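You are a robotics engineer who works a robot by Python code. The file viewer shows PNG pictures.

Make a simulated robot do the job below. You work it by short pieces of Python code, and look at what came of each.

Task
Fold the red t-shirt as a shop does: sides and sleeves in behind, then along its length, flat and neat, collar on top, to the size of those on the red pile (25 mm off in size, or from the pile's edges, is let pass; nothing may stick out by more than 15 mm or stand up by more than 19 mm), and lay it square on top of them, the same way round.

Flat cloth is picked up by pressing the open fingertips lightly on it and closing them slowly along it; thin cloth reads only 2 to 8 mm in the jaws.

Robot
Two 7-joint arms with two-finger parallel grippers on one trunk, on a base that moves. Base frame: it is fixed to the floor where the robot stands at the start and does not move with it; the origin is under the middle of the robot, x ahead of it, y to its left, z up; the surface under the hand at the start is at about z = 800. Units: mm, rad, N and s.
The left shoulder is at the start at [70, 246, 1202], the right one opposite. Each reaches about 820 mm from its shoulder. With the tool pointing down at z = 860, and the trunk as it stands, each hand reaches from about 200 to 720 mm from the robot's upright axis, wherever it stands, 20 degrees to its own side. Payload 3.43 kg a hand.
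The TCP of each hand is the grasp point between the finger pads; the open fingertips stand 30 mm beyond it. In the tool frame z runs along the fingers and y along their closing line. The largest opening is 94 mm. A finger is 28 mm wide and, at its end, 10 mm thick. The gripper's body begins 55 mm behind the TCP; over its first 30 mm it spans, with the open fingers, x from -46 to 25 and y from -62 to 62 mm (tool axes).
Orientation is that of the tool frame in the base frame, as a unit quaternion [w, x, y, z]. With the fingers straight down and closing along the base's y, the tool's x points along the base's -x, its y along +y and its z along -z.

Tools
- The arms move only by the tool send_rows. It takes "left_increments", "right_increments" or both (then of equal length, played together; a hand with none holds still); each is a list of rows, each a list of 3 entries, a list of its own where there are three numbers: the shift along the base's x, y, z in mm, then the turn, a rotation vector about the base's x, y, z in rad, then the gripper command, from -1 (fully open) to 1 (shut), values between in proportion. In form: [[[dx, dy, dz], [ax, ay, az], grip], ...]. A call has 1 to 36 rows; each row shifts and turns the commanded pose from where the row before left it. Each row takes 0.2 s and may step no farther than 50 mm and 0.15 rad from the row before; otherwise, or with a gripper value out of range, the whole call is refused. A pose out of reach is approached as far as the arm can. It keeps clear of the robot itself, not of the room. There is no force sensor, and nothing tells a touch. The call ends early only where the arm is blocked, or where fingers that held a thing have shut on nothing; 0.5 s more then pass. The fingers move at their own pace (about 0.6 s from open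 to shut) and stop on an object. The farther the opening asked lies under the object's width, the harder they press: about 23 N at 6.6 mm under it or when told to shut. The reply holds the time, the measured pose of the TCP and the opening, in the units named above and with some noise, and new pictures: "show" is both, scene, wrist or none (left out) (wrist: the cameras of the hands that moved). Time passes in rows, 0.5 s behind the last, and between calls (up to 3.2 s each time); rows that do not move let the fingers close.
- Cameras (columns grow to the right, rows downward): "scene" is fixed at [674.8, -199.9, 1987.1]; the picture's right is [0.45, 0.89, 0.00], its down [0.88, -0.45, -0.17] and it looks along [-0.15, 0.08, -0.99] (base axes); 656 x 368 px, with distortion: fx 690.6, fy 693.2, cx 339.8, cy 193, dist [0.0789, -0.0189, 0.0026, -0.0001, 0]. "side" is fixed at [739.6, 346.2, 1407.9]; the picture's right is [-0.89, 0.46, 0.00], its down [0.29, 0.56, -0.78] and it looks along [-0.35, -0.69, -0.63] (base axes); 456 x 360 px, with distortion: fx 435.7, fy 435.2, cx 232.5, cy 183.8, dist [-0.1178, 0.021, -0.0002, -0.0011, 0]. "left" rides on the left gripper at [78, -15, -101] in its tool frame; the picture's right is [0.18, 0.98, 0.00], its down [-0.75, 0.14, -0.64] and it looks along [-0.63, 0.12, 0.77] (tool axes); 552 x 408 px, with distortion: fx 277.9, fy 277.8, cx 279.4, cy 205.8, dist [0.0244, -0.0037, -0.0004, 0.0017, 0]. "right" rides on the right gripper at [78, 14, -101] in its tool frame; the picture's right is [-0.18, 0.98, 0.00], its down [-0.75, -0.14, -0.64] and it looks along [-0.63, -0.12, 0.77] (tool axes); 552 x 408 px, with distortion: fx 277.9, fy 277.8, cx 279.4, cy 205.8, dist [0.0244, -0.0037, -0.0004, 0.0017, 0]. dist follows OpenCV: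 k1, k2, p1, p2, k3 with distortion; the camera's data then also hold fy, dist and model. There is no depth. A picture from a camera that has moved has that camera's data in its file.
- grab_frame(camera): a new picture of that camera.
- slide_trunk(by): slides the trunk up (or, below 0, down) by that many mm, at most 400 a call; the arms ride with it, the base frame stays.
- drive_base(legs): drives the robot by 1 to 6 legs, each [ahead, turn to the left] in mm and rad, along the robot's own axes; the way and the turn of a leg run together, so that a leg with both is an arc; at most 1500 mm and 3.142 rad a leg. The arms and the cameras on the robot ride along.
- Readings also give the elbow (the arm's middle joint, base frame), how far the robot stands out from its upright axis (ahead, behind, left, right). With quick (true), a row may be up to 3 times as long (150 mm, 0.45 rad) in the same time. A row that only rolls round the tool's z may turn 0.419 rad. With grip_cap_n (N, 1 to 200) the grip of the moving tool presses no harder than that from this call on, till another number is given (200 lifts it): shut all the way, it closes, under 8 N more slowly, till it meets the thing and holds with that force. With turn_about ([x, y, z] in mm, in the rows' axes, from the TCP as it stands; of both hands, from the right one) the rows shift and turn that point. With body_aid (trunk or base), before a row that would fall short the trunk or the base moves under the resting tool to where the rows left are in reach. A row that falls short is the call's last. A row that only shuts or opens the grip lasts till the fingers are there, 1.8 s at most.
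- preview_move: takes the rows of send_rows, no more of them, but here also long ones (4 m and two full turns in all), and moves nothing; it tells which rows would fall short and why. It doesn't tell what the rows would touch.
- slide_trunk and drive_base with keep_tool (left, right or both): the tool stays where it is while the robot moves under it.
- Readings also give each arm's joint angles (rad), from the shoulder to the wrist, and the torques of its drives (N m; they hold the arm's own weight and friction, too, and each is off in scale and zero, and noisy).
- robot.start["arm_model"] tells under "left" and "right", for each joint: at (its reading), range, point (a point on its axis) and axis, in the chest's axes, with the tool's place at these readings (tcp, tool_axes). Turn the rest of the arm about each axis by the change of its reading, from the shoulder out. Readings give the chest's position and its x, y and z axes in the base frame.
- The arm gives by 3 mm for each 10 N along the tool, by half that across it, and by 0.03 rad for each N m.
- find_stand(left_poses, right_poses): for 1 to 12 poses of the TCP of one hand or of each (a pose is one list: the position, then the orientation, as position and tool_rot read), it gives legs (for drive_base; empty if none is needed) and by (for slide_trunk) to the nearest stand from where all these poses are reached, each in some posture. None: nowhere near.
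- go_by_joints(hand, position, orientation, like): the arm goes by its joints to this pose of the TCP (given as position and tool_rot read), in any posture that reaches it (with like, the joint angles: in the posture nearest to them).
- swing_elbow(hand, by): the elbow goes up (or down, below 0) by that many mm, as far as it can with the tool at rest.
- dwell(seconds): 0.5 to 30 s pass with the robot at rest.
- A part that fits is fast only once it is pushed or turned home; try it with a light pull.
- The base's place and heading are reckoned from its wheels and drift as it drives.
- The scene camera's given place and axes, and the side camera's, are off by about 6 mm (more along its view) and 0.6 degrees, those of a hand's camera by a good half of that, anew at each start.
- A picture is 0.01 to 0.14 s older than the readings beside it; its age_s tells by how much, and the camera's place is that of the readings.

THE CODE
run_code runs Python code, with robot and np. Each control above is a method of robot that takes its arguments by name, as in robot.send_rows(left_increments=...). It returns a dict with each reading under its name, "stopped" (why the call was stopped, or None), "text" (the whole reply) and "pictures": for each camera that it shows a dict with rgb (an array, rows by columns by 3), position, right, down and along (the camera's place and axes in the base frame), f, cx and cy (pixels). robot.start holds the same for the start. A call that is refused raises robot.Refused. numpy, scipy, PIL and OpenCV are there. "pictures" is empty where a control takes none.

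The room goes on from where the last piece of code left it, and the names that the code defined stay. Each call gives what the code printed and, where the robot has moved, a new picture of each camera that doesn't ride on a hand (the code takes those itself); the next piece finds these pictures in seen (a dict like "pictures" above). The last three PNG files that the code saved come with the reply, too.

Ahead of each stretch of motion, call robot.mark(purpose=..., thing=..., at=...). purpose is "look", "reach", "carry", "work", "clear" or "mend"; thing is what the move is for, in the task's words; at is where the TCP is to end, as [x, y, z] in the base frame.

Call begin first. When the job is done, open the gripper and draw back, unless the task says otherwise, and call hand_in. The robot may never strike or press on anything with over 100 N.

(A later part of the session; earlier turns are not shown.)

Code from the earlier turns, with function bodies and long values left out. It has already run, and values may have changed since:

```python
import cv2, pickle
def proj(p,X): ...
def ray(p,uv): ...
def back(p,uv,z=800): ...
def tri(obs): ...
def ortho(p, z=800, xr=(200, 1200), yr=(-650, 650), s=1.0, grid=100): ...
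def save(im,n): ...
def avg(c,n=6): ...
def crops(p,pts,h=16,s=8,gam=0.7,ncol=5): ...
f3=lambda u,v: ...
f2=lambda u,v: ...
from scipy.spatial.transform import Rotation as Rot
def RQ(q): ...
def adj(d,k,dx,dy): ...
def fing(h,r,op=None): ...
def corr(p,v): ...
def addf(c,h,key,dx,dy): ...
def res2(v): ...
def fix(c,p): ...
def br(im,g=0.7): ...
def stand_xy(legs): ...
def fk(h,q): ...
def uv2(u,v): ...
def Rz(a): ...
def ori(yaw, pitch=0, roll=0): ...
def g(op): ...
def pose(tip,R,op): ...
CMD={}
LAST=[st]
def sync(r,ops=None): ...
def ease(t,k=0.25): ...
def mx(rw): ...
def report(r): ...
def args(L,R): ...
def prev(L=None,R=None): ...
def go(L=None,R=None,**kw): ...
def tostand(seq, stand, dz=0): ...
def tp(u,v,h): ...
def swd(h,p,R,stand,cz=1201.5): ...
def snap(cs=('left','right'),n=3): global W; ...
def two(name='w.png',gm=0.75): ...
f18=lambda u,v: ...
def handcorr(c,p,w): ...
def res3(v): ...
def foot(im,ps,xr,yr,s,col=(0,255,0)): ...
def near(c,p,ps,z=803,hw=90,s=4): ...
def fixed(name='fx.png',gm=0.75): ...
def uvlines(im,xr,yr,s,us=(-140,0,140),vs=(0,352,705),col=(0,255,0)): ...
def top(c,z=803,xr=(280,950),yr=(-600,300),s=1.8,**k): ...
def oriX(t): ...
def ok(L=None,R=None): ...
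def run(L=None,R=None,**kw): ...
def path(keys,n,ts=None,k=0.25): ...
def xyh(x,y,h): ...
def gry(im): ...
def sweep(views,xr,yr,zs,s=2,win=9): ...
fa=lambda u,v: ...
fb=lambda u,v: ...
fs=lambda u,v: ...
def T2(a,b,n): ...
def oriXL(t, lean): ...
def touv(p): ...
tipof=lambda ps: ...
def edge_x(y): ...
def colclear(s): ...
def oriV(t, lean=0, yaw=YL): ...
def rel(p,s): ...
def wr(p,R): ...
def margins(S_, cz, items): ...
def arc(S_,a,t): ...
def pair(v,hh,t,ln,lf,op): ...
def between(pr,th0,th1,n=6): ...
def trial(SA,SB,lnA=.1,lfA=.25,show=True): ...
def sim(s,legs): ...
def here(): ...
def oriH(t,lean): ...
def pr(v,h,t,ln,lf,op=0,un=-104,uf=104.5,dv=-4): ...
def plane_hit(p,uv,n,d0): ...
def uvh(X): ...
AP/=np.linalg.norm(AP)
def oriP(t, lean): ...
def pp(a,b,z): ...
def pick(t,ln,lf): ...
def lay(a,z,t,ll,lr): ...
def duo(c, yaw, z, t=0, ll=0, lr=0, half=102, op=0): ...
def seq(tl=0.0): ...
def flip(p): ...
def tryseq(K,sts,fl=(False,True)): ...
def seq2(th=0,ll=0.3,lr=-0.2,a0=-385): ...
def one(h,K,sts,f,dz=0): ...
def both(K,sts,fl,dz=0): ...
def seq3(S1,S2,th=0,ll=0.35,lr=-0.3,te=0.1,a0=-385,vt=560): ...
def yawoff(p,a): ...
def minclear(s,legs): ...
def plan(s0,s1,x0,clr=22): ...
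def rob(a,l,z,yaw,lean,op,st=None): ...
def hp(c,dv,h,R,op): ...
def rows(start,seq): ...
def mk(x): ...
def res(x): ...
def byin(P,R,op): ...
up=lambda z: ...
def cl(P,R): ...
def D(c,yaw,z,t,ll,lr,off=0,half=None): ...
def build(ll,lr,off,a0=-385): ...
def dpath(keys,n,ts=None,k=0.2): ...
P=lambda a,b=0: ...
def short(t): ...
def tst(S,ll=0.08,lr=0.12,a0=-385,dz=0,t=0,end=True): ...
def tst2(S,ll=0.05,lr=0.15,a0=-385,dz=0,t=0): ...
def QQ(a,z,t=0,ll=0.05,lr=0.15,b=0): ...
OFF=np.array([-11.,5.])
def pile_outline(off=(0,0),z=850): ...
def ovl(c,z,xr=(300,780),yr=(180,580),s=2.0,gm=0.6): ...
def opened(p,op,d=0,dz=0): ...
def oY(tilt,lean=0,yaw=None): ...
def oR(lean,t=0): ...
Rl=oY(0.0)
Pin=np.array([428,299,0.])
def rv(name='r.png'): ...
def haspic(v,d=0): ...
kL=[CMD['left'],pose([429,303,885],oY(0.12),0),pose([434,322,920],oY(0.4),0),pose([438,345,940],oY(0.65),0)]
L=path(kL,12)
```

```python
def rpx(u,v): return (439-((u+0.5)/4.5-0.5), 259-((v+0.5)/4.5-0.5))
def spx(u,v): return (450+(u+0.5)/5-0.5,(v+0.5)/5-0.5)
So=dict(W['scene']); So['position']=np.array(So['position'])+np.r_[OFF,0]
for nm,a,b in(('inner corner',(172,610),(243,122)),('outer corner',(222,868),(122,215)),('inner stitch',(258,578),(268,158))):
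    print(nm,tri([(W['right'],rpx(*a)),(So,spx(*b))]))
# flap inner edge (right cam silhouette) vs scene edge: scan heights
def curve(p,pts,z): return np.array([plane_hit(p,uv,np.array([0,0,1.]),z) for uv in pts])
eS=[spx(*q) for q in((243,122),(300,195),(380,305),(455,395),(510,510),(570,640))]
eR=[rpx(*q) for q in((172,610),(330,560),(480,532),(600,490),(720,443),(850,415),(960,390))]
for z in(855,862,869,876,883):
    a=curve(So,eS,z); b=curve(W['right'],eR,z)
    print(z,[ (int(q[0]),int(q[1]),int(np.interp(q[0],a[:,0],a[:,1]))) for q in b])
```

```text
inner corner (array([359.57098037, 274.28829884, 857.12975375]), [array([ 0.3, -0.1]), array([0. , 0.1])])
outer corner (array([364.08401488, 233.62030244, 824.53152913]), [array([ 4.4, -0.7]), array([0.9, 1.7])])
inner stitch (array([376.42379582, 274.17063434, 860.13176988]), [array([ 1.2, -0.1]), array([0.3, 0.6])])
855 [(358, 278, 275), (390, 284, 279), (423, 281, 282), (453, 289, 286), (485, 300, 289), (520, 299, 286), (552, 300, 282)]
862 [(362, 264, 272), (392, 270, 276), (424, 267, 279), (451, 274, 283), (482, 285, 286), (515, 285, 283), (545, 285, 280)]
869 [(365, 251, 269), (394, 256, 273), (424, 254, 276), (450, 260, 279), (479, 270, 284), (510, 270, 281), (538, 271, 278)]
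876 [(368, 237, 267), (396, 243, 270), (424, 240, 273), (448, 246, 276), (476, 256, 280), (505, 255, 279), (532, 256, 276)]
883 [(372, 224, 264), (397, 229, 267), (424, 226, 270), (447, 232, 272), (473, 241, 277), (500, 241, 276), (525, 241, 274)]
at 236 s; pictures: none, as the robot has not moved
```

```python
def oRz(lean,t,dyaw): return Rz(dyaw)*oR(lean,t)
Rs=oRz(0.6,-0.06,0.12)
kR=[CMD['right'],pose([463,232,890],Rs,80),pose([465,266,862],Rs,80),pose([465,272,847],Rs,80)]
R=path(kR,11,[0,0.45,0.78,1])
L=path([CMD['left'],pose([444,360,946],oY(0.5),0)],7)
L=L+[L[-1]]*4
robot.mark(purpose='mend',thing='red t-shirt',at=[round(float(v)) for v in R[-1][0]])
r=run(L,R)
snap(('left','right','scene'),3); two('w.png')
def sv(name='b.png'): save(cv2.resize(br(W['scene']['rgb'][0:230,450:656],0.55),None,fx=5,fy=5,interpolation=cv2.INTER_CUBIC),name)
def rv2(name='r.png'): save(cv2.resize(br(W['right']['rgb'][0:280,:][::-1,::-1],0.6),None,fx=3.3,fy=3.3,interpolation=cv2.INTER_CUBIC),name)
sv(); rv2()
```

```text
t 238.8 stopped None base [88.9, 360.3, -0.106] chest [86.9, 361.9, 1197.6]
left [443.9, 374.6, 973.3] err [-1.7  0.3  1. ] roterr [-0.004 -0.002 -0.002] open 4.0 q [1.677, 0.925, 1.269, 2.318, -1.285, -1.021, 1.609] tau [10.38, 0.64, 7.51, 0.59, 0.16, 0.41, 0.05] elb [403.0, 790.0, 1210.0]
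right [462.5, 254.3, 872.7] err [-1.1 -0.8  1. ] roterr [ 0.004 -0.    -0.003] open 79.2 q [1.88, 0.681, 0.696, 2.087, -1.119, -0.361, -0.691] tau [11.36, -1.04, 5.85, 0.49, 0.21, 0.32, 0.04] elb [342.0, -82.0, 1248.0]
at 239 s; pictures: scene, side, w.png, b.png, r.png
```

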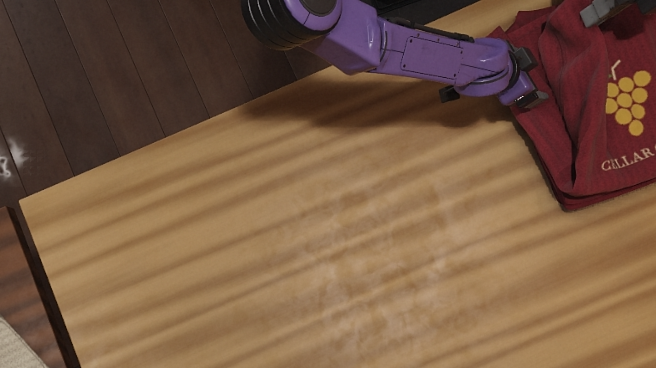

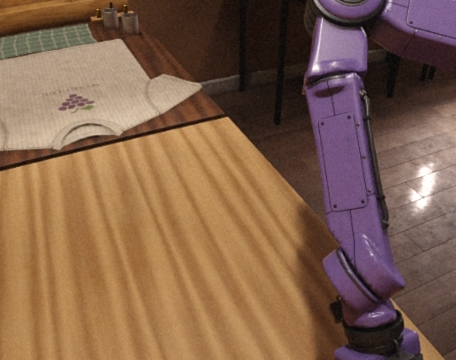

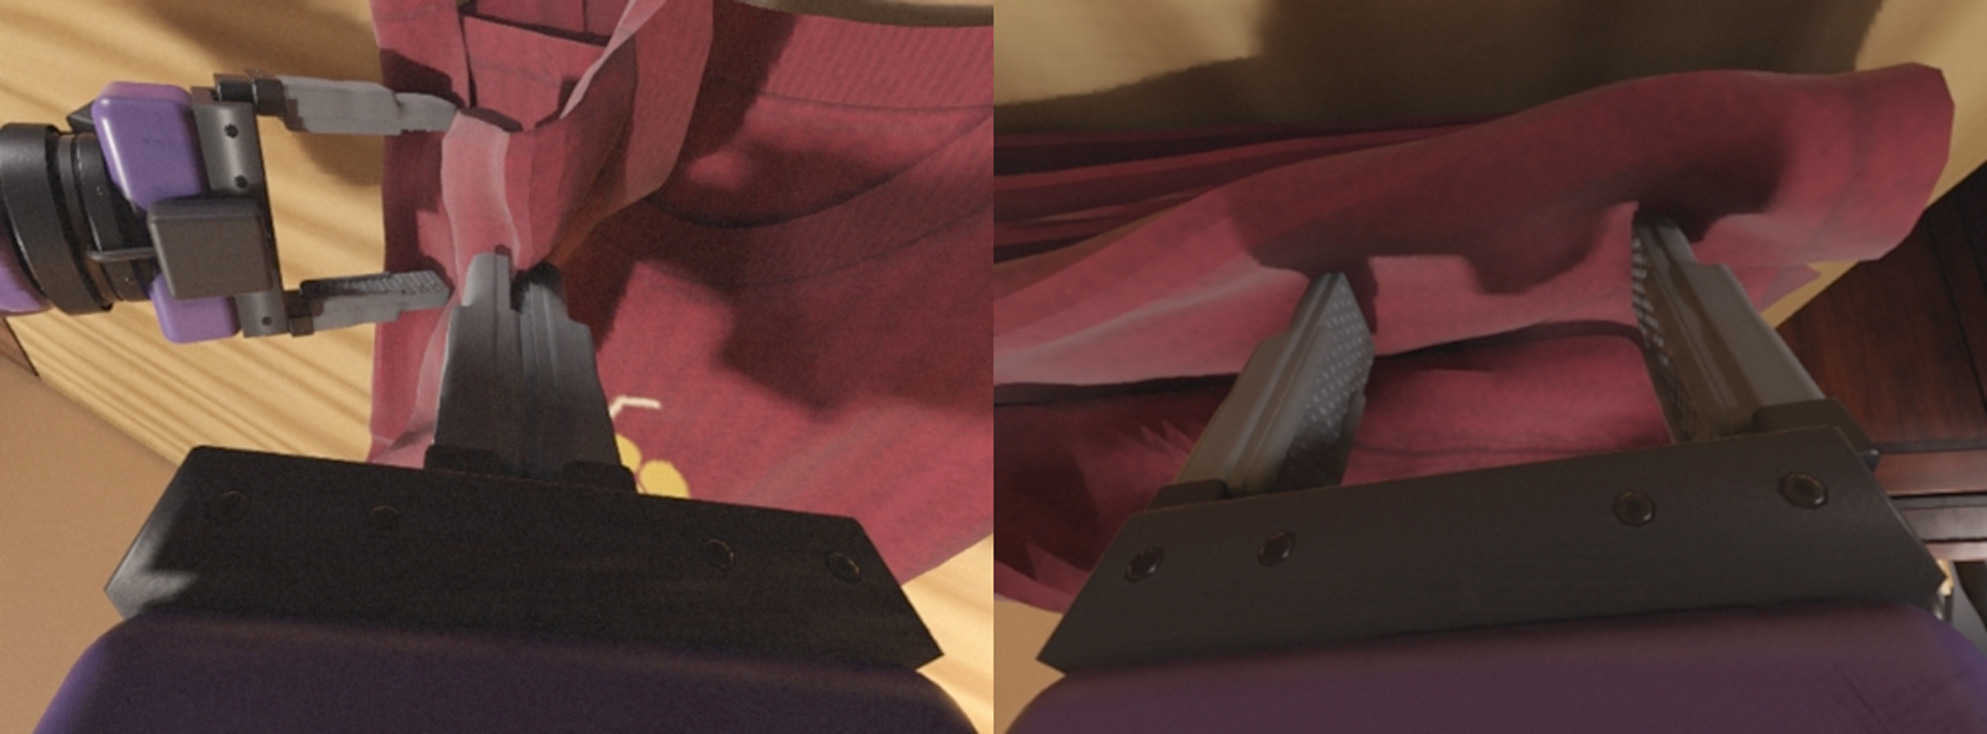

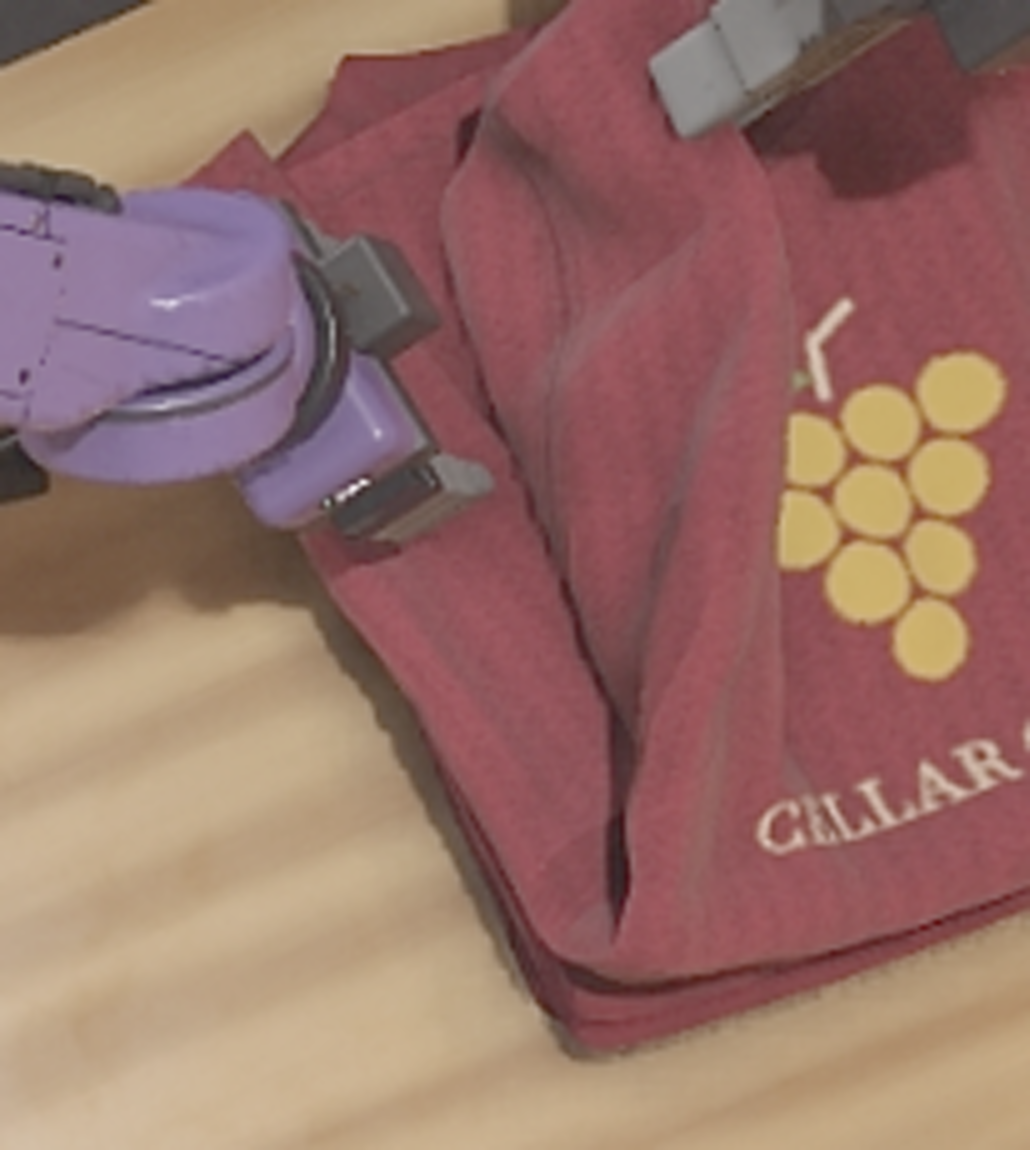

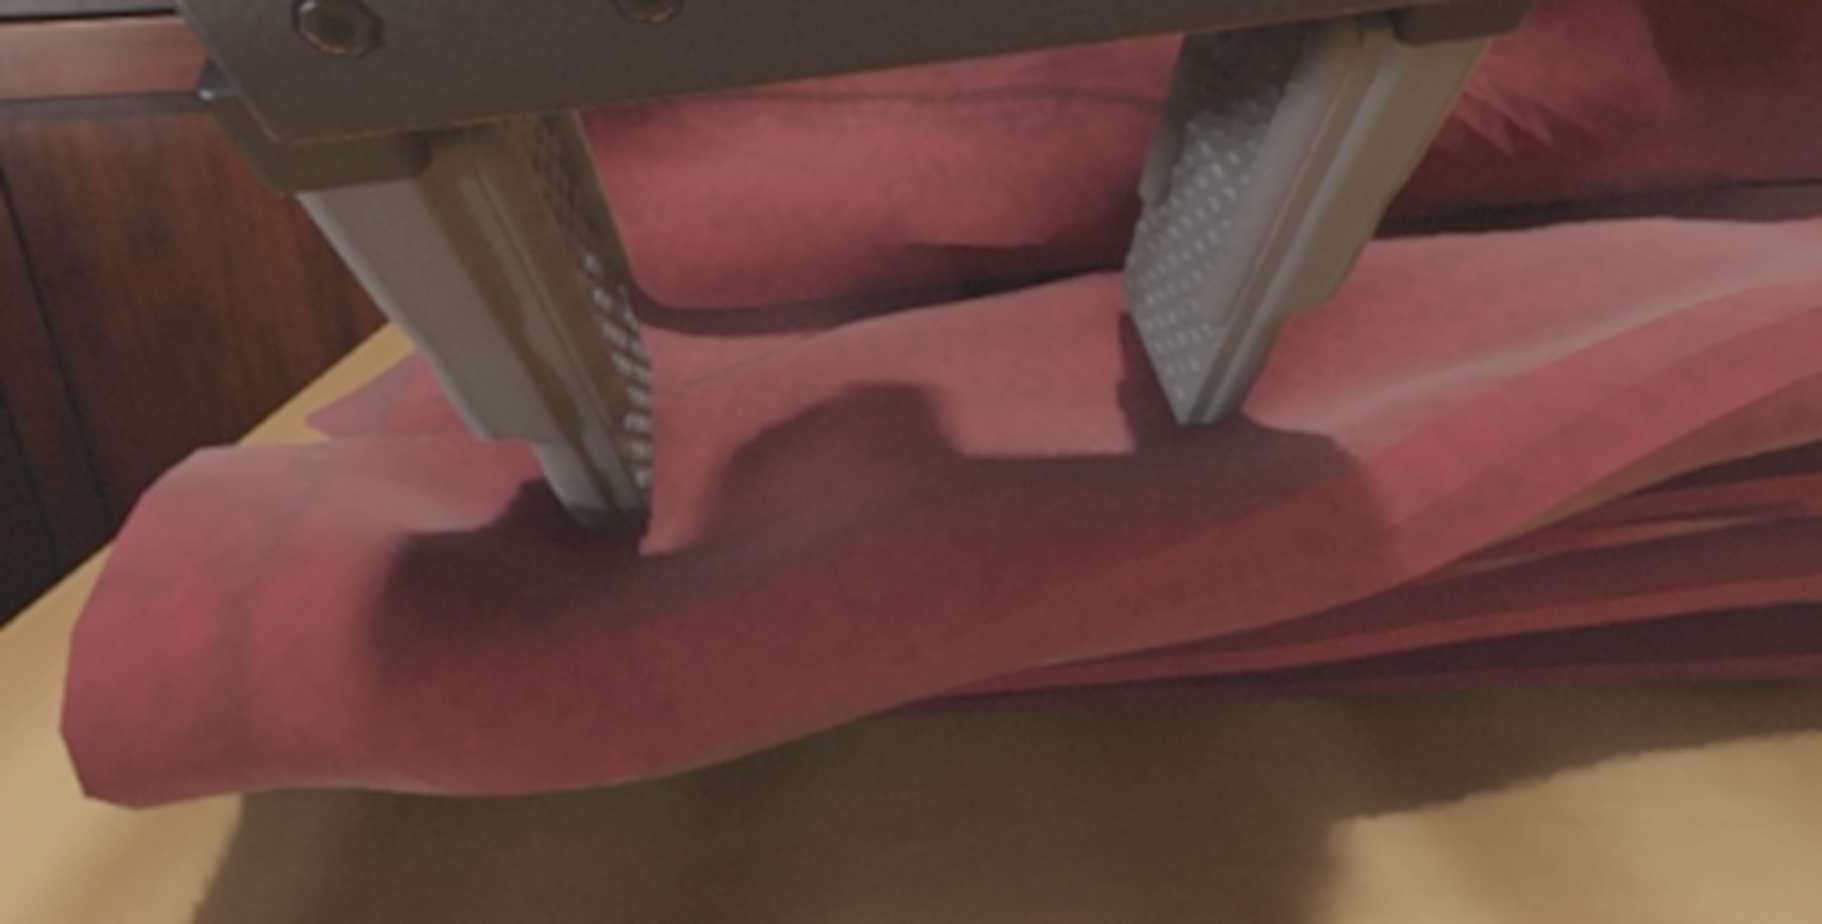

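```python
PIV=np.array([720,250,0.])
T0=np.array([465,272,0.])
def stroke(a,z,op=80,lean=0.6,t=-0.06):
    return pose(PIV+Rz(-a).apply(T0-PIV)+up(z),oRz(lean,t,0.12-a),op)
Wa={k:dict(v) for k,v in W.items()}
R=[stroke(0,843),stroke(0.008,841),stroke(0.028,841),stroke(0.05,841.5),stroke(0.07,842)]
robot.mark(purpose='mend',thing='red t-shirt',at=[round(float(v)) for v in stroke(0.21,845)[0]])
r=run(None,R)
snap(('left','right','scene'),3); two('w.png'); sv(); rv2()
```

```text
t 240.4 stopped None base [88.9, 360.3, -0.106] chest [86.7, 361.9, 1197.6]
left [443.8, 374.5, 973.4] err [-1.8  0.2  1.1] roterr [-0.004 -0.002 -0.002] open 4.0 q [1.677, 0.923, 1.269, 2.316, -1.285, -1.021, 1.609] tau [10.25, 0.84, 7.55, 0.8, 0.17, 0.43, 0.03] elb [403.0, 790.0, 1210.0]
right [462.8, 272.1, 868.2] err [-1.8 -0.9  1.5] roterr [ 0.002 -0.001  0.   ] open 78.9 q [1.96, 0.51, 0.593, 2.093, -1.225, -0.168, -0.506] tau [11.87, -1.44, 5.13, 0.74, 0.01, 0.47, 0.07] elb [365.0, -44.0, 1274.0]
at 241 s; pictures: scene, side, w.png, b.png, r.png
```

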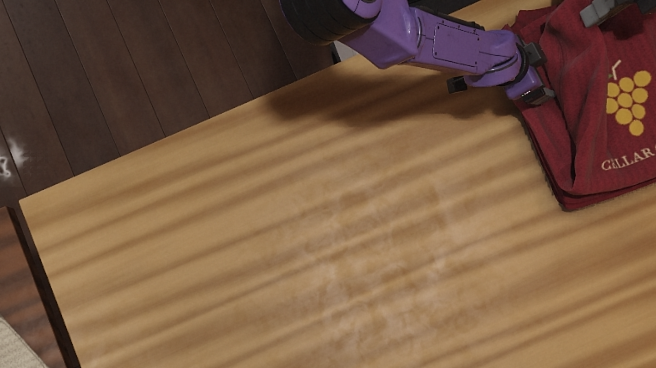

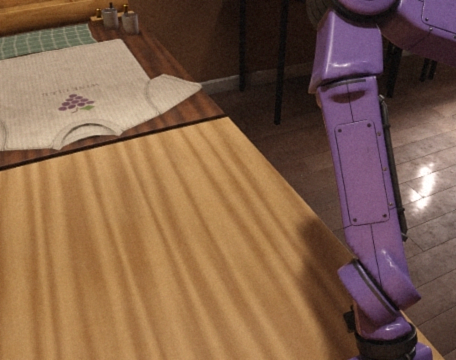

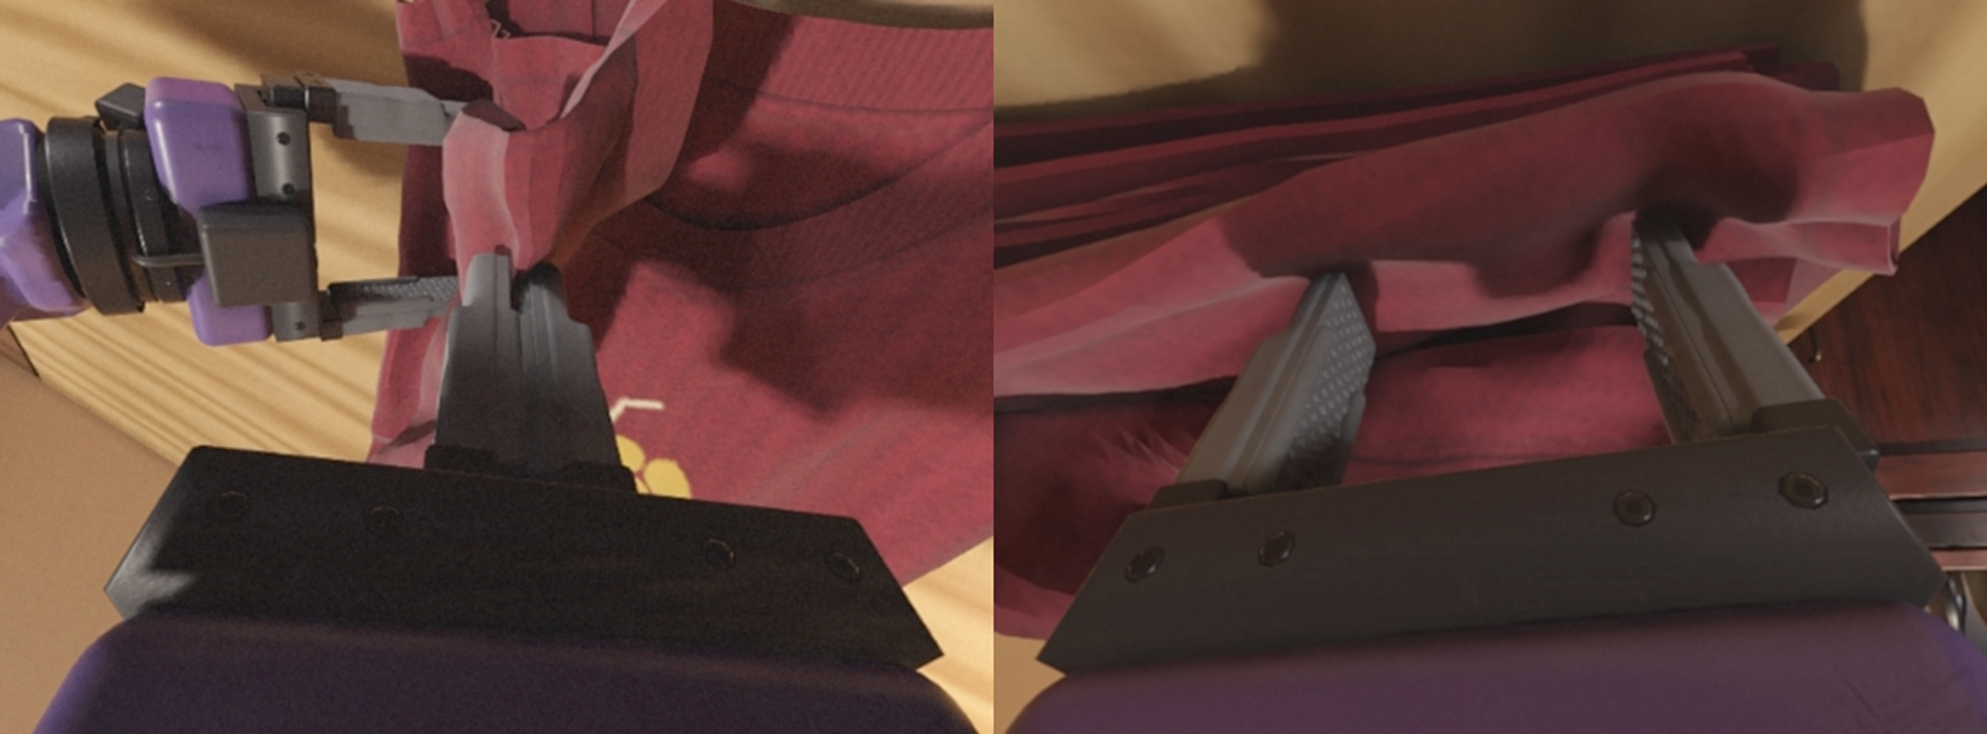

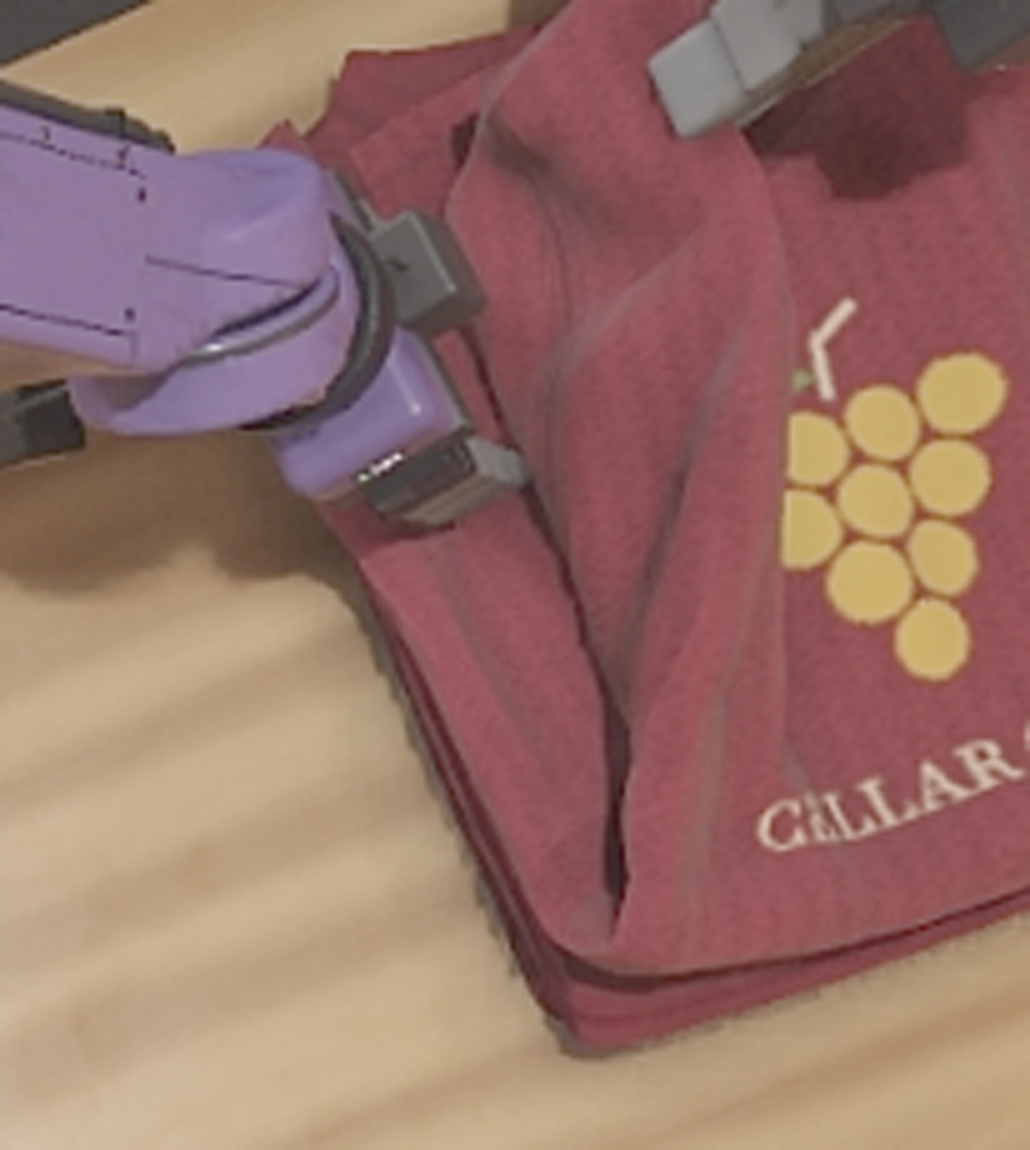

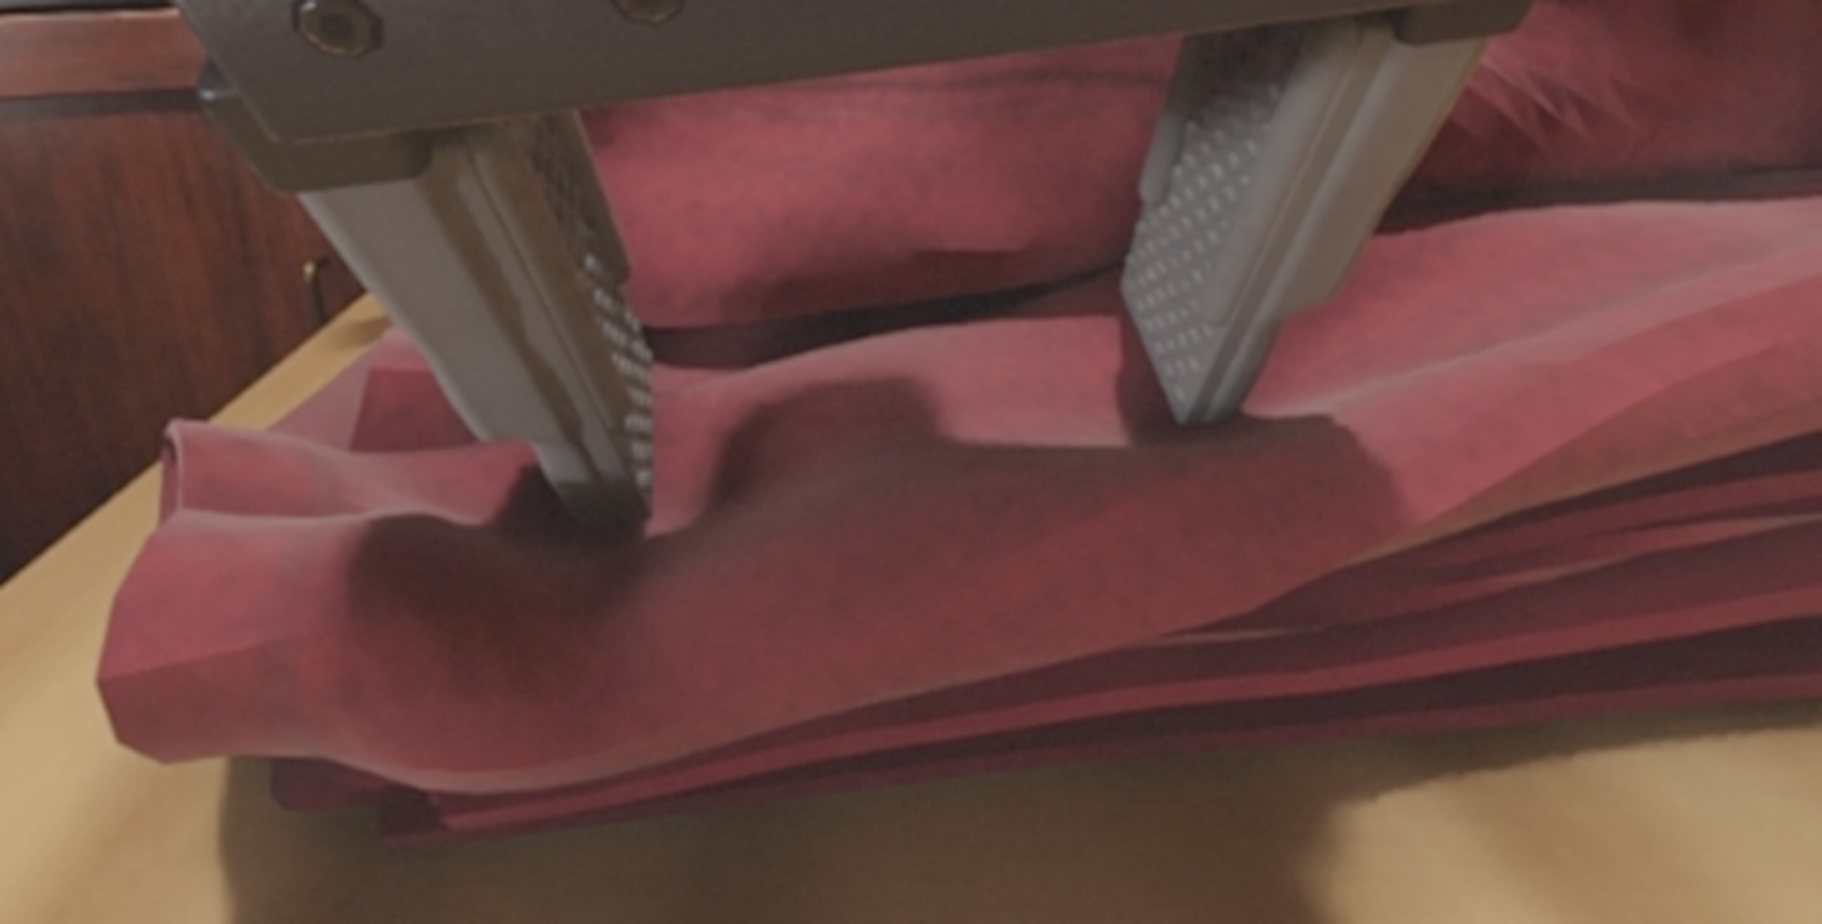

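```python
snap(('left','right','scene'),6)
a=br(Wa['left']['rgb'][0:100,200:380],0.55); b=br(W['left']['rgb'][0:100,200:380],0.55)
save(cv2.resize(np.vstack([a,b]),None,fx=6,fy=6,interpolation=cv2.INTER_CUBIC),'l.png')
a=br(Wa['scene']['rgb'][0:130,480:590],0.5); b=br(W['scene']['rgb'][0:130,480:590],0.5)
save(cv2.resize(np.hstack([a,b]),None,fx=8,fy=8,interpolation=cv2.INTER_CUBIC),'b.png')
save(cv2.resize(br(W['right']['rgb'][20:230,330:540][::-1,::-1],0.5),None,fx=6,fy=6,interpolation=cv2.INTER_CUBIC),'r.png')
```

```text
at 241 s; pictures: l.png, b.png, r.png
```

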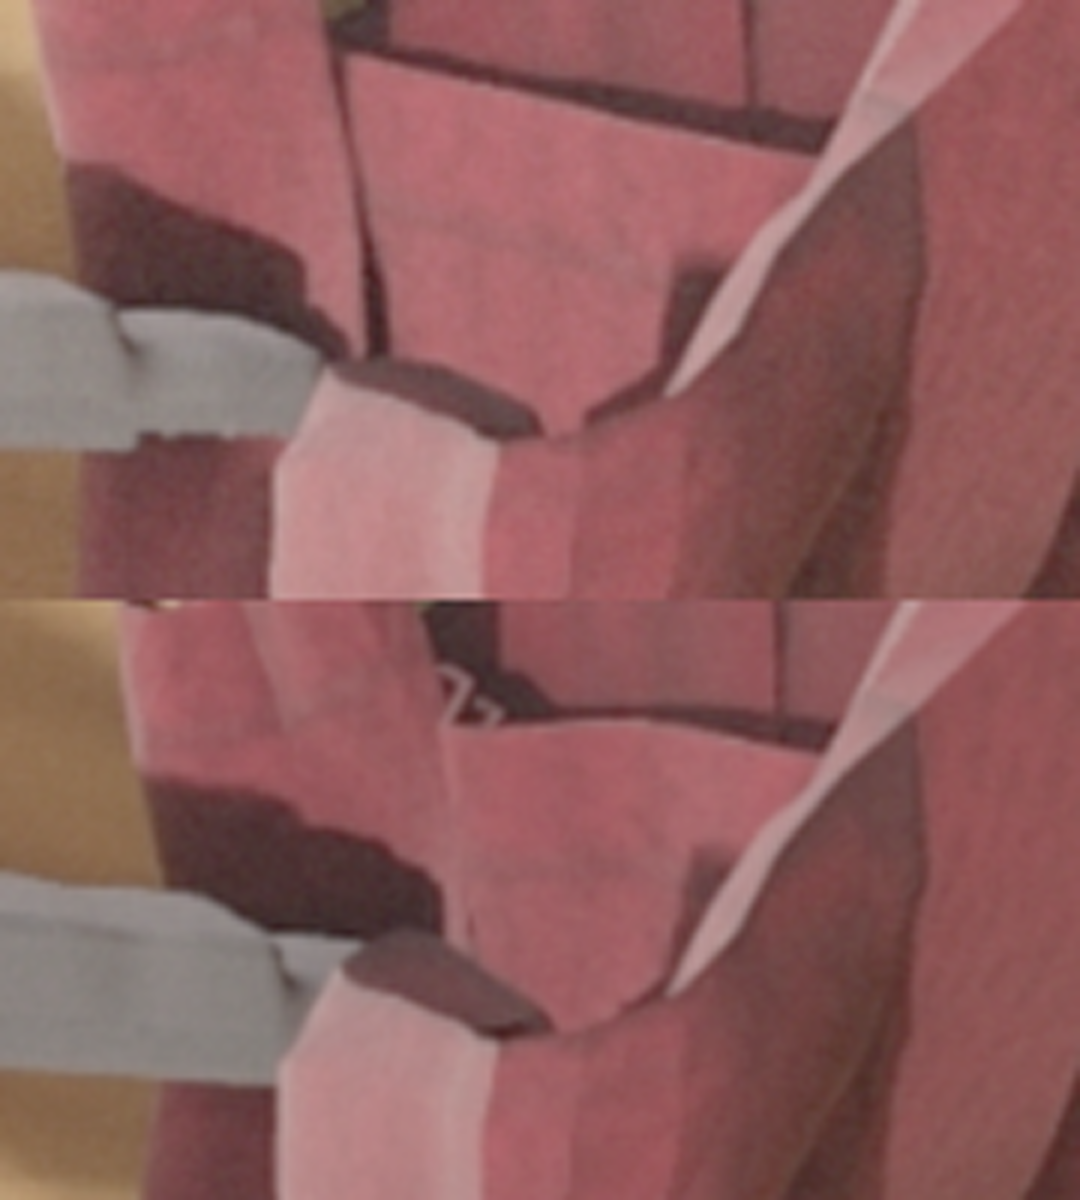

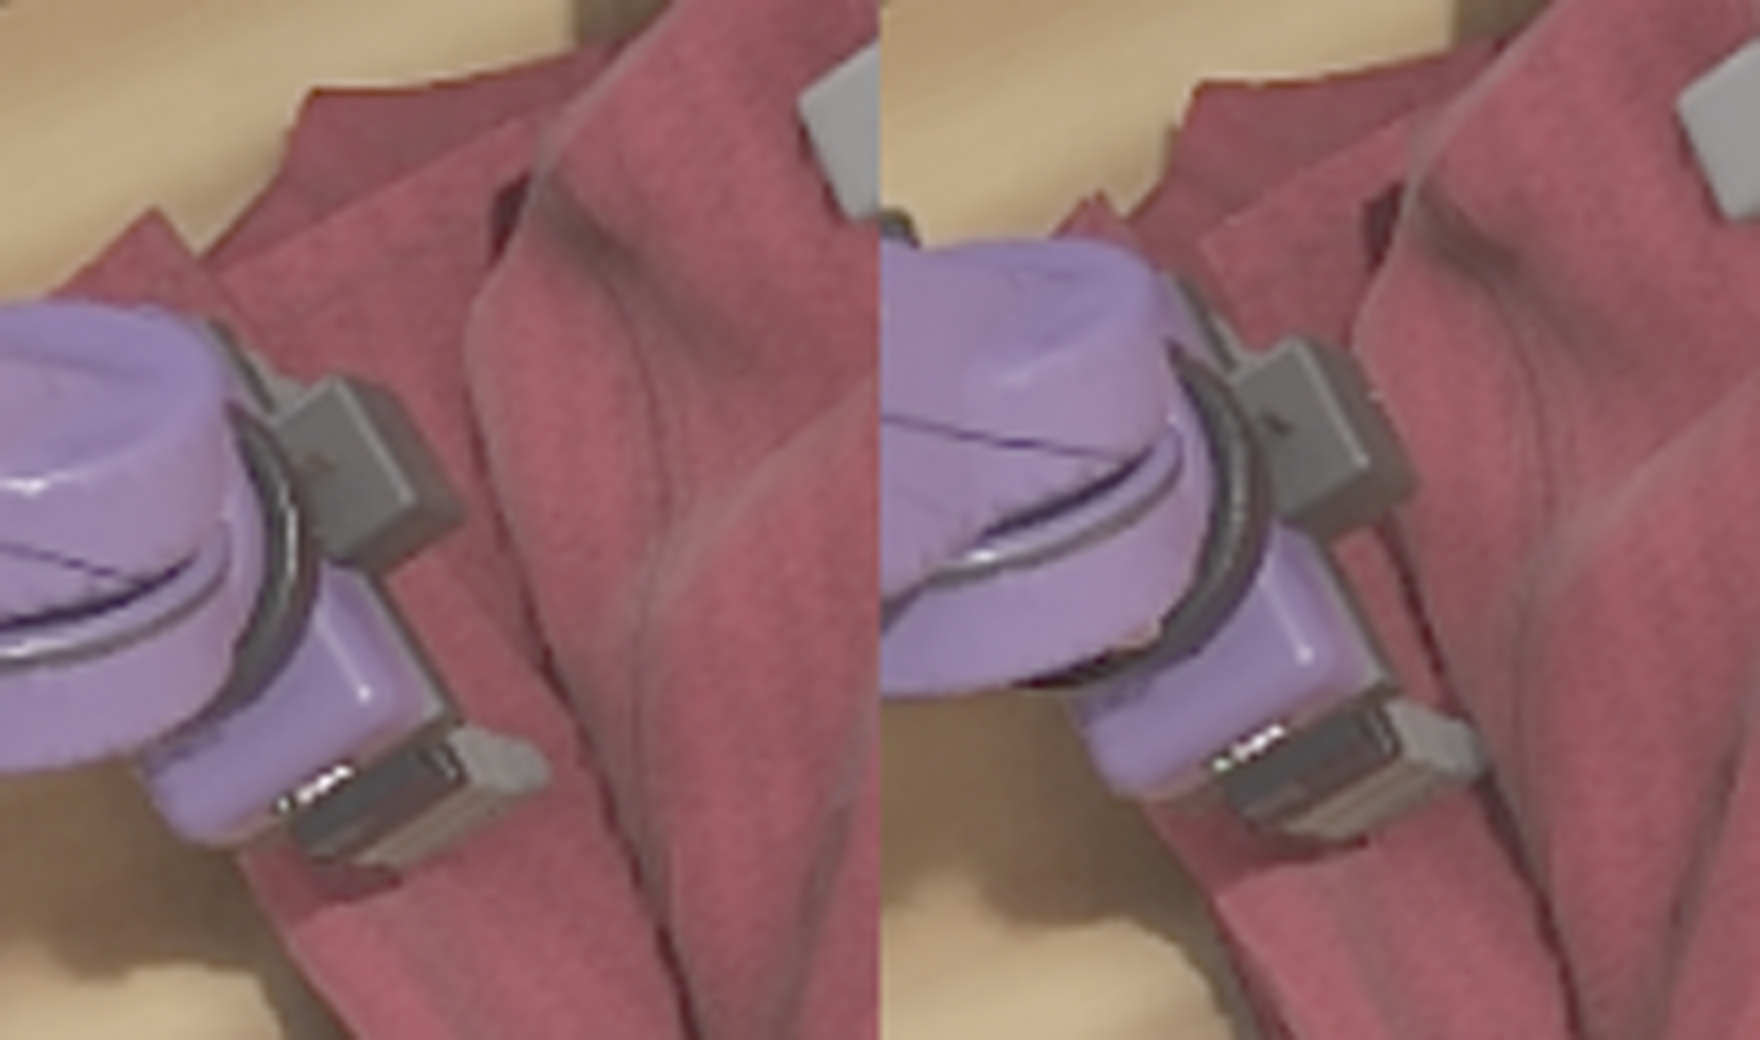

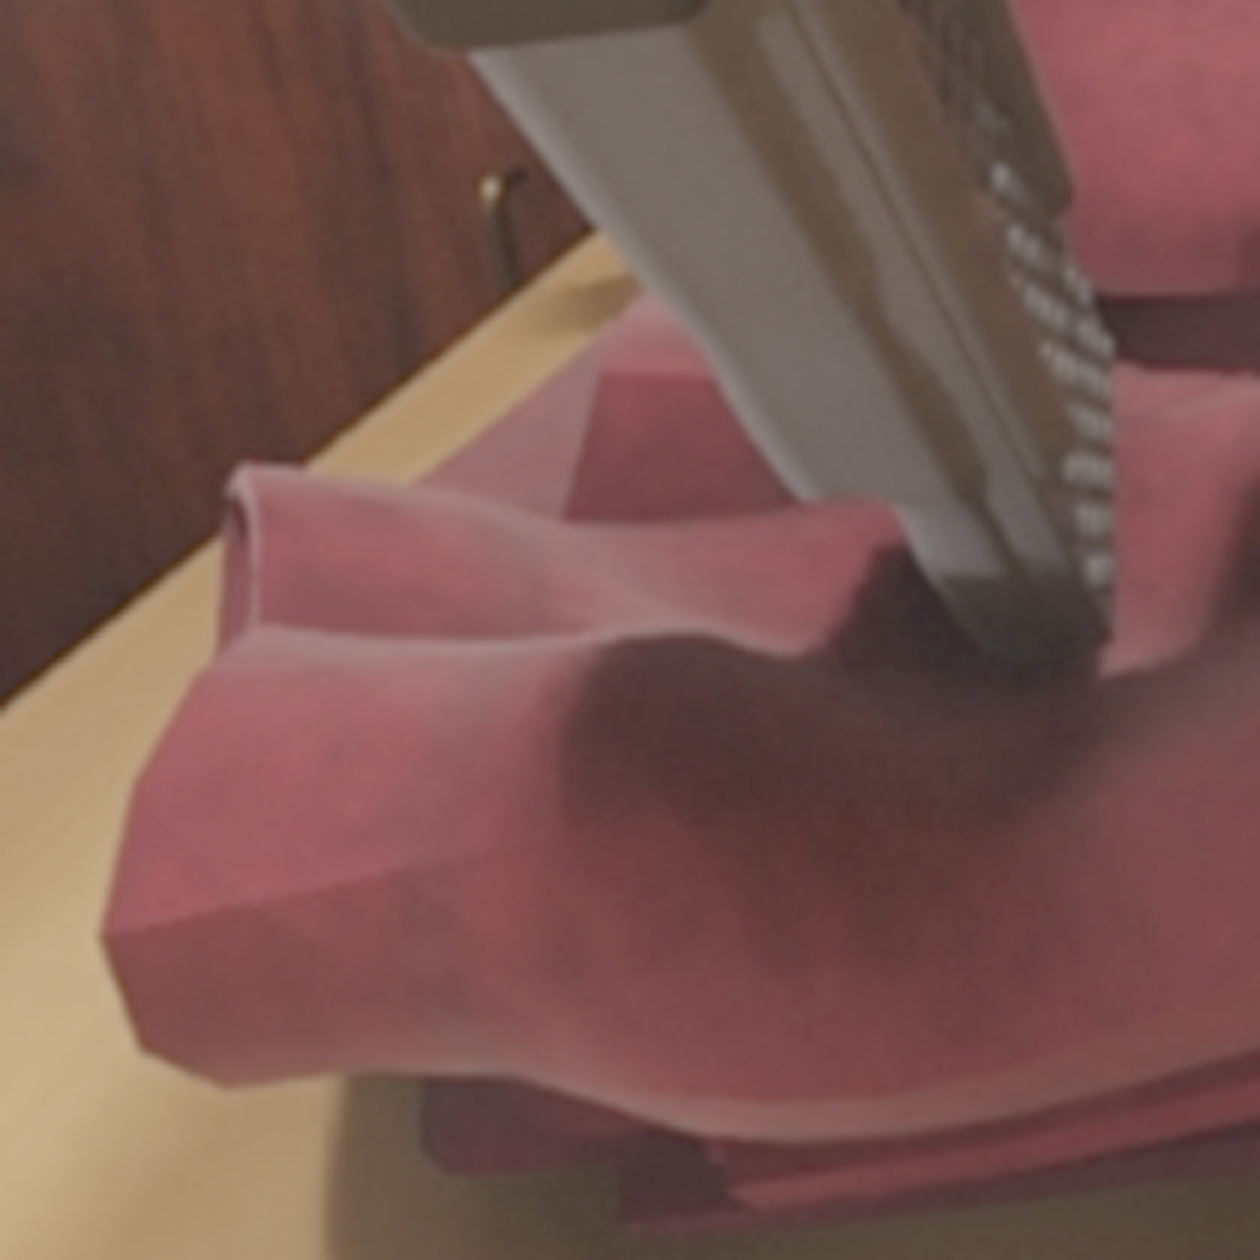

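```python
def oC(t,lean,yaw=0): # closing along the pile; t: wrist toward the robot; lean: about the pile axis, wrist to -y
    return Rz(yaw)*Rot.from_rotvec(np.r_[lean*AP,0])*oR(0,-t)
print(np.round(oC(0.6,0.4).as_matrix(),2), np.round(oR(0.4).as_matrix(),2),sep='\n')
for t in(0.5,0.7,0.9):
  for lean,yaw in((0.2,0),(0.45,0),(0.3,0.3),(0.2,0.6),(0.45,0.4)):
    Rc=oC(t,lean,yaw)
    keys=[CMD['right'],pose([440,240,885],oRz(0.6,-0.15,0.1),60),pose([355,255,875],Rc,35),pose([378,266,860],Rc,35),pose([372,300,890],Rc,35),pose([368,328,868],Rc,35)]
    R=path(keys,30,k=0)
    tx=robot.preview_move(**args(None,R))['text']
    print(t,lean,yaw,np.round(Rc.apply([0,0,1]),2),tx[:230])
```

```text
[[-0.1  -0.8   0.6 ]
 [-0.92  0.31  0.26]
 [-0.39 -0.52 -0.76]]
[[-0.1  -0.99  0.04]
 [-0.92  0.11  0.39]
 [-0.39  0.   -0.92]]
0.5 0.2 0 [ 0.5   0.12 -0.86] right hand would fall short: row 9, 10, 11, 12 (row 9: joint 4 at its end (1 is at the shoulder); short by 18.0 mm and 0.105 rad; the last pose is in reach with the trunk moved by 50.0 mm; with body_aid the robot looks for a place
0.5 0.45 0 [ 0.52  0.33 -0.79] right hand would fall short: row 9, 10, 11, 12 (row 9: joint 4 at its end (1 is at the shoulder); short by 16.0 mm and 0.087 rad; the last pose is in reach with the trunk moved by 50.0 mm; with body_aid the robot looks for a place
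0.5 0.3 0.3 [ 0.42  0.34 -0.84] right hand would fall short: row 9, 10, 11, 12 (row 9: joint 4 at its end (1 is at the shoulder); short by 11.0 mm and 0.052 rad; the last pose is in reach with the trunk moved by 50.0 mm; with body_aid the robot looks for a place
0.5 0.2 0.6 [ 0.34  0.38 -0.86] right hand would fall short: row 9, 10, 11, 12 (row 9: joint 4 at its end (1 is at the shoulder); short by 5.0 mm and 0.017 rad; another posture of the arm reaches the last pose; with body_aid the robot looks for a place from whic
0.5 0.45 0.4 [ 0.35  0.5  -0.79] right hand would fall short: row 9, 10, 11, 12 (row 9: joint 4 at its end (1 is at the shoulder); short by 4.0 mm and 0.017 rad; the last pose is in reach with the trunk moved by 50.0 mm; with body_aid the robot looks for a place 
0.7 0.2 0 [ 0.66  0.08 -0.75] right hand would fall short: row 9, 10, 11, 12, 13, 14, 15, 16, 17, 18, 19, 20, 21, 22, 23, 24, 25, 26, 27, 28, 29, 30 (row 9: joint 4 at its end (1 is at the shoulder); short by 25.0 mm and 0.175 rad; the last pose is in reach wi
0.7 0.45 0 [ 0.68  0.26 -0.69] right hand would fall short: row 9, 10, 11, 12, 13, 14, 15, 16, 17, 18, 19, 20, 21, 22, 23, 24, 25, 26, 27, 28, 29, 30 (row 9: joint 4 at its end (1 is at the shoulder); short by 23.0 mm and 0.14 rad; the last pose is in reach wit
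0.7 0.3 0.3 [ 0.59  0.34 -0.73] right hand would fall short: row 9, 10, 11, 12 (row 9: joint 4 at its end (1 is at the shoulder); short by 19.0 mm and 0.105 rad; the last pose is in reach with the trunk moved by 50.0 mm; with body_aid the robot looks for a place
0.7 0.2 0.6 [ 0.5   0.44 -0.75] right hand would fall short: row 9, 10, 11, 12 (row 9: joint 4 at its end (1 is at the shoulder); short by 13.0 mm and 0.087 rad; the last pose is in reach with the trunk moved by 50.0 mm; with body_aid the robot looks for a place
0.7 0.45 0.4 [ 0.52  0.5  -0.69] right hand would fall short: row 9, 10, 11, 12 (row 9: joint 4 at its end (1 is at the shoulder); short by 14.0 mm and 0.07 rad; the last pose is in reach with the trunk moved by 50.0 mm; with body_aid the robot looks for a place 
0.9 0.2 0 [ 0.79  0.03 -0.61] right hand would fall short: row 8, 9, 10, 11, 12, 13, 14, 15, 16, 17, 18, 19, 20, 21, 22, 23, 24, 25, 26, 27, 28, 29, 30 (row 8: joint 4 at its end (1 is at the shoulder); short by 5.0 mm and 0.035 rad; the last pose is in reach 
0.9 0.45 0 [ 0.81  0.18 -0.56] right hand would fall short: row 8, 9, 10, 11, 12, 13, 14, 15, 16, 17, 18, 19, 20, 21, 22, 23, 24, 25, 26, 27, 28, 29, 30 (row 8: joint 4 at its end (1 is at the shoulder); short by 4.0 mm and 0.017 rad; the last pose is in reach 
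0.9 0.3 0.3 [ 0.74  0.33 -0.59] right hand would fall short: row 9, 10, 11, 12, 13, 14, 15, 16, 17, 18, 19, 20, 21, 22, 23, 24, 25, 26, 27, 28, 29, 30 (row 9: joint 4 at its end (1 is at the shoulder); short by 25.0 mm and 0.175 rad; the last pose is in reach wi
0.9 0.2 0.6 [ 0.63  0.48 -0.61] right hand would fall short: row 9, 10, 11, 12, 13, 14, 15, 16, 17, 18, 19, 20, 21, 22, 23, 24, 25, 26, 27, 28, 29, 30 (row 9: joint 4 at its end (1 is at the shoulder); short by 19.0 mm and 0.14 rad; the last pose is in reach wit
0.9 0.45 0.4 [ 0.67  0.48 -0.56] right hand would fall short: row 9, 10, 11, 12, 13, 14, 15, 16, 17, 18, 19, 20, 21, 22, 23, 24, 25, 26, 27, 28, 29, 30 (row 9: joint 4 at its end (1 is at the shoulder); short by 21.0 mm and 0.122 rad; the last pose is in reach wi
at 241 s; pictures: scene, side
```

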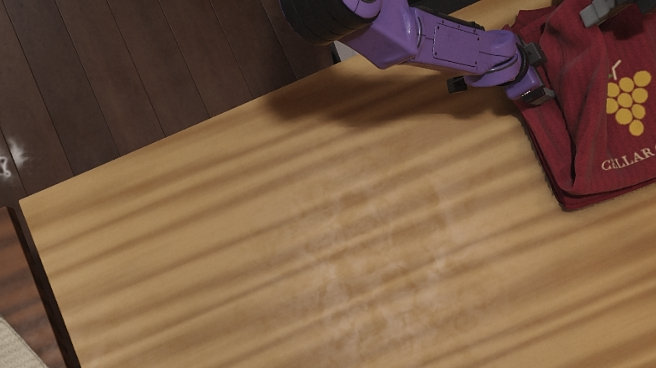

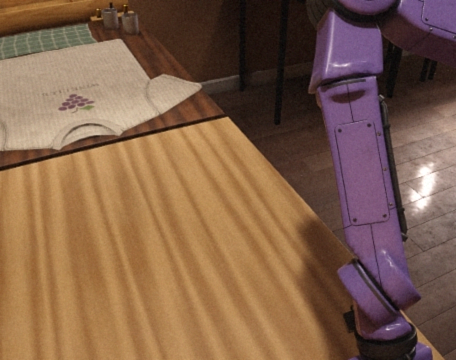

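```python
def pl(ps):
    q=ps[1].as_quat(); return [float(v) for v in ps[0]]+[float(q[3]),float(q[0]),float(q[1]),float(q[2])]
Lp=[pl(CMD['left']),pl(pose([427,295,880],oY(0.0),0))]
for t,lean,yaw in((0.6,0.35,0.1),(0.75,0.35,0.1),(0.9,0.35,0.1),(0.75,0.3,0.4),(0.9,0.3,0.4),(1.05,0.3,0.3)):
    Rc=oC(t,lean,yaw)
    Rp=[pl(k) for k in(pose([345,262,868],Rc,35),pose([380,266,858],Rc,35),pose([372,300,890],Rc,35),pose([368,335,868],Rc,35))]
    r_=robot.find_stand(left_poses=Lp,right_poses=Rp)
    print(t,lean,yaw,r_['text'][:200])
print(LAST[-1]['text'][:1500])
for j in robot.start['arm_model']['right']['joints'] if 'joints' in robot.start['arm_model']['right'] else [robot.start['arm_model']['right']]: print(j)
```

```text
0.6 0.35 0.1 legs: [[-75.0, 0.0], [0.0, -0.262]]
by: 0.0
0.75 0.35 0.1 legs: [[0.0, 0.785], [-106.1, 0.0], [0.0, -0.785]]
by: 0.0
0.9 0.35 0.1 legs: [[-75.0, 0.0]]
by: 0.0
0.75 0.3 0.4 legs: [[0.0, 0.785], [-106.1, 0.0], [0.0, -0.785]]
by: 0.0
0.9 0.3 0.4 legs: [[0.0, 0.785], [-106.1, 0.0], [0.0, -0.785]]
by: 0.0
1.05 0.3 0.3 legs: [[-75.0, 0.0]]
by: 0.0
clock: 240.4
left_position: [443.8, 374.5, 973.4]
left_tool_rot: [-0.013, 0.056, 0.967, -0.249]
left_opening: 4.0
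left_joint angles: [1.677, 0.923, 1.269, 2.316, -1.285, -1.021, 1.609]
left_joint torques: [10.25, 0.84, 7.55, 0.8, 0.17, 0.43, 0.03]
left_elbow: [403.0, 790.0, 1210.0]
right_position: [462.8, 272.1, 868.2]
right_tool_rot: [0.236, -0.66, 0.69, 0.182]
right_opening: 78.9
right_joint angles: [1.96, 0.51, 0.593, 2.093, -1.225, -0.168, -0.506]
right_joint torques: [11.87, -1.44, 5.13, 0.74, 0.01, 0.47, 0.07]
right_elbow: [365.0, -44.0, 1274.0]
right joints allow a turn about the tool's z of: [5.934, -2.618]
trunk travel left (down, up): [-779.0, 61.0]
robot x, y, heading: [88.9, 360.3, -0.106]
stands out: [440.0, 270.0, 530.0, 450.0]
chest position: [86.7, 361.9, 1197.6]
chest axes: [[0.9939, -0.1099, 0.0001], [0.1099, 0.9939, 0.0001], [-0.0001, -0.0001, 1.0]]
{'at': [2.94612, -0.04957, -0.16214, 2.33769, 0.32481, -0.72309, -0.07575], 'range': [[-1.15192, 2.96706], [-0.40143, 2.56563], [-2.56563, 2.56563], [0.03491, 2.51327], [-2.86234, 2.86234], [-2.86234, 2.86234], [-3.00197, 3.00197]], 'point': [[69.9, -177.0, 0.1], [69.9, -246.2, 0.1], [86.7, -241.9, 85.2], [154.8, -236.6, 278.3], [239.2, -255.0, 208.5], [367.4, -289.2, 23.8], [367.4, -289.2, -31.2]], 'axis': [[0.0, -1.0, 0.0001], [0.981, 0.0, -0.1942], [0.1939, 0.0497, 0.9798], [0.1488, 0.9857, -0.0794], [0.5637, -0.1505, -0.8122], [-0.0646, -0.8632, -0.5007], [0.0006, 0.0006, -1.0]], 'slides': [False, False, False, False, False, False, False], 'tcp': [367.5, -289.1, -166.2], 'tool_axes': [[-1.0, -0.0007, -0.0006], [-0.0007, 1.0, 0.0006], [0.0006, 0.0006, -1.0]]}
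at 241 s; pictures: scene, side
```

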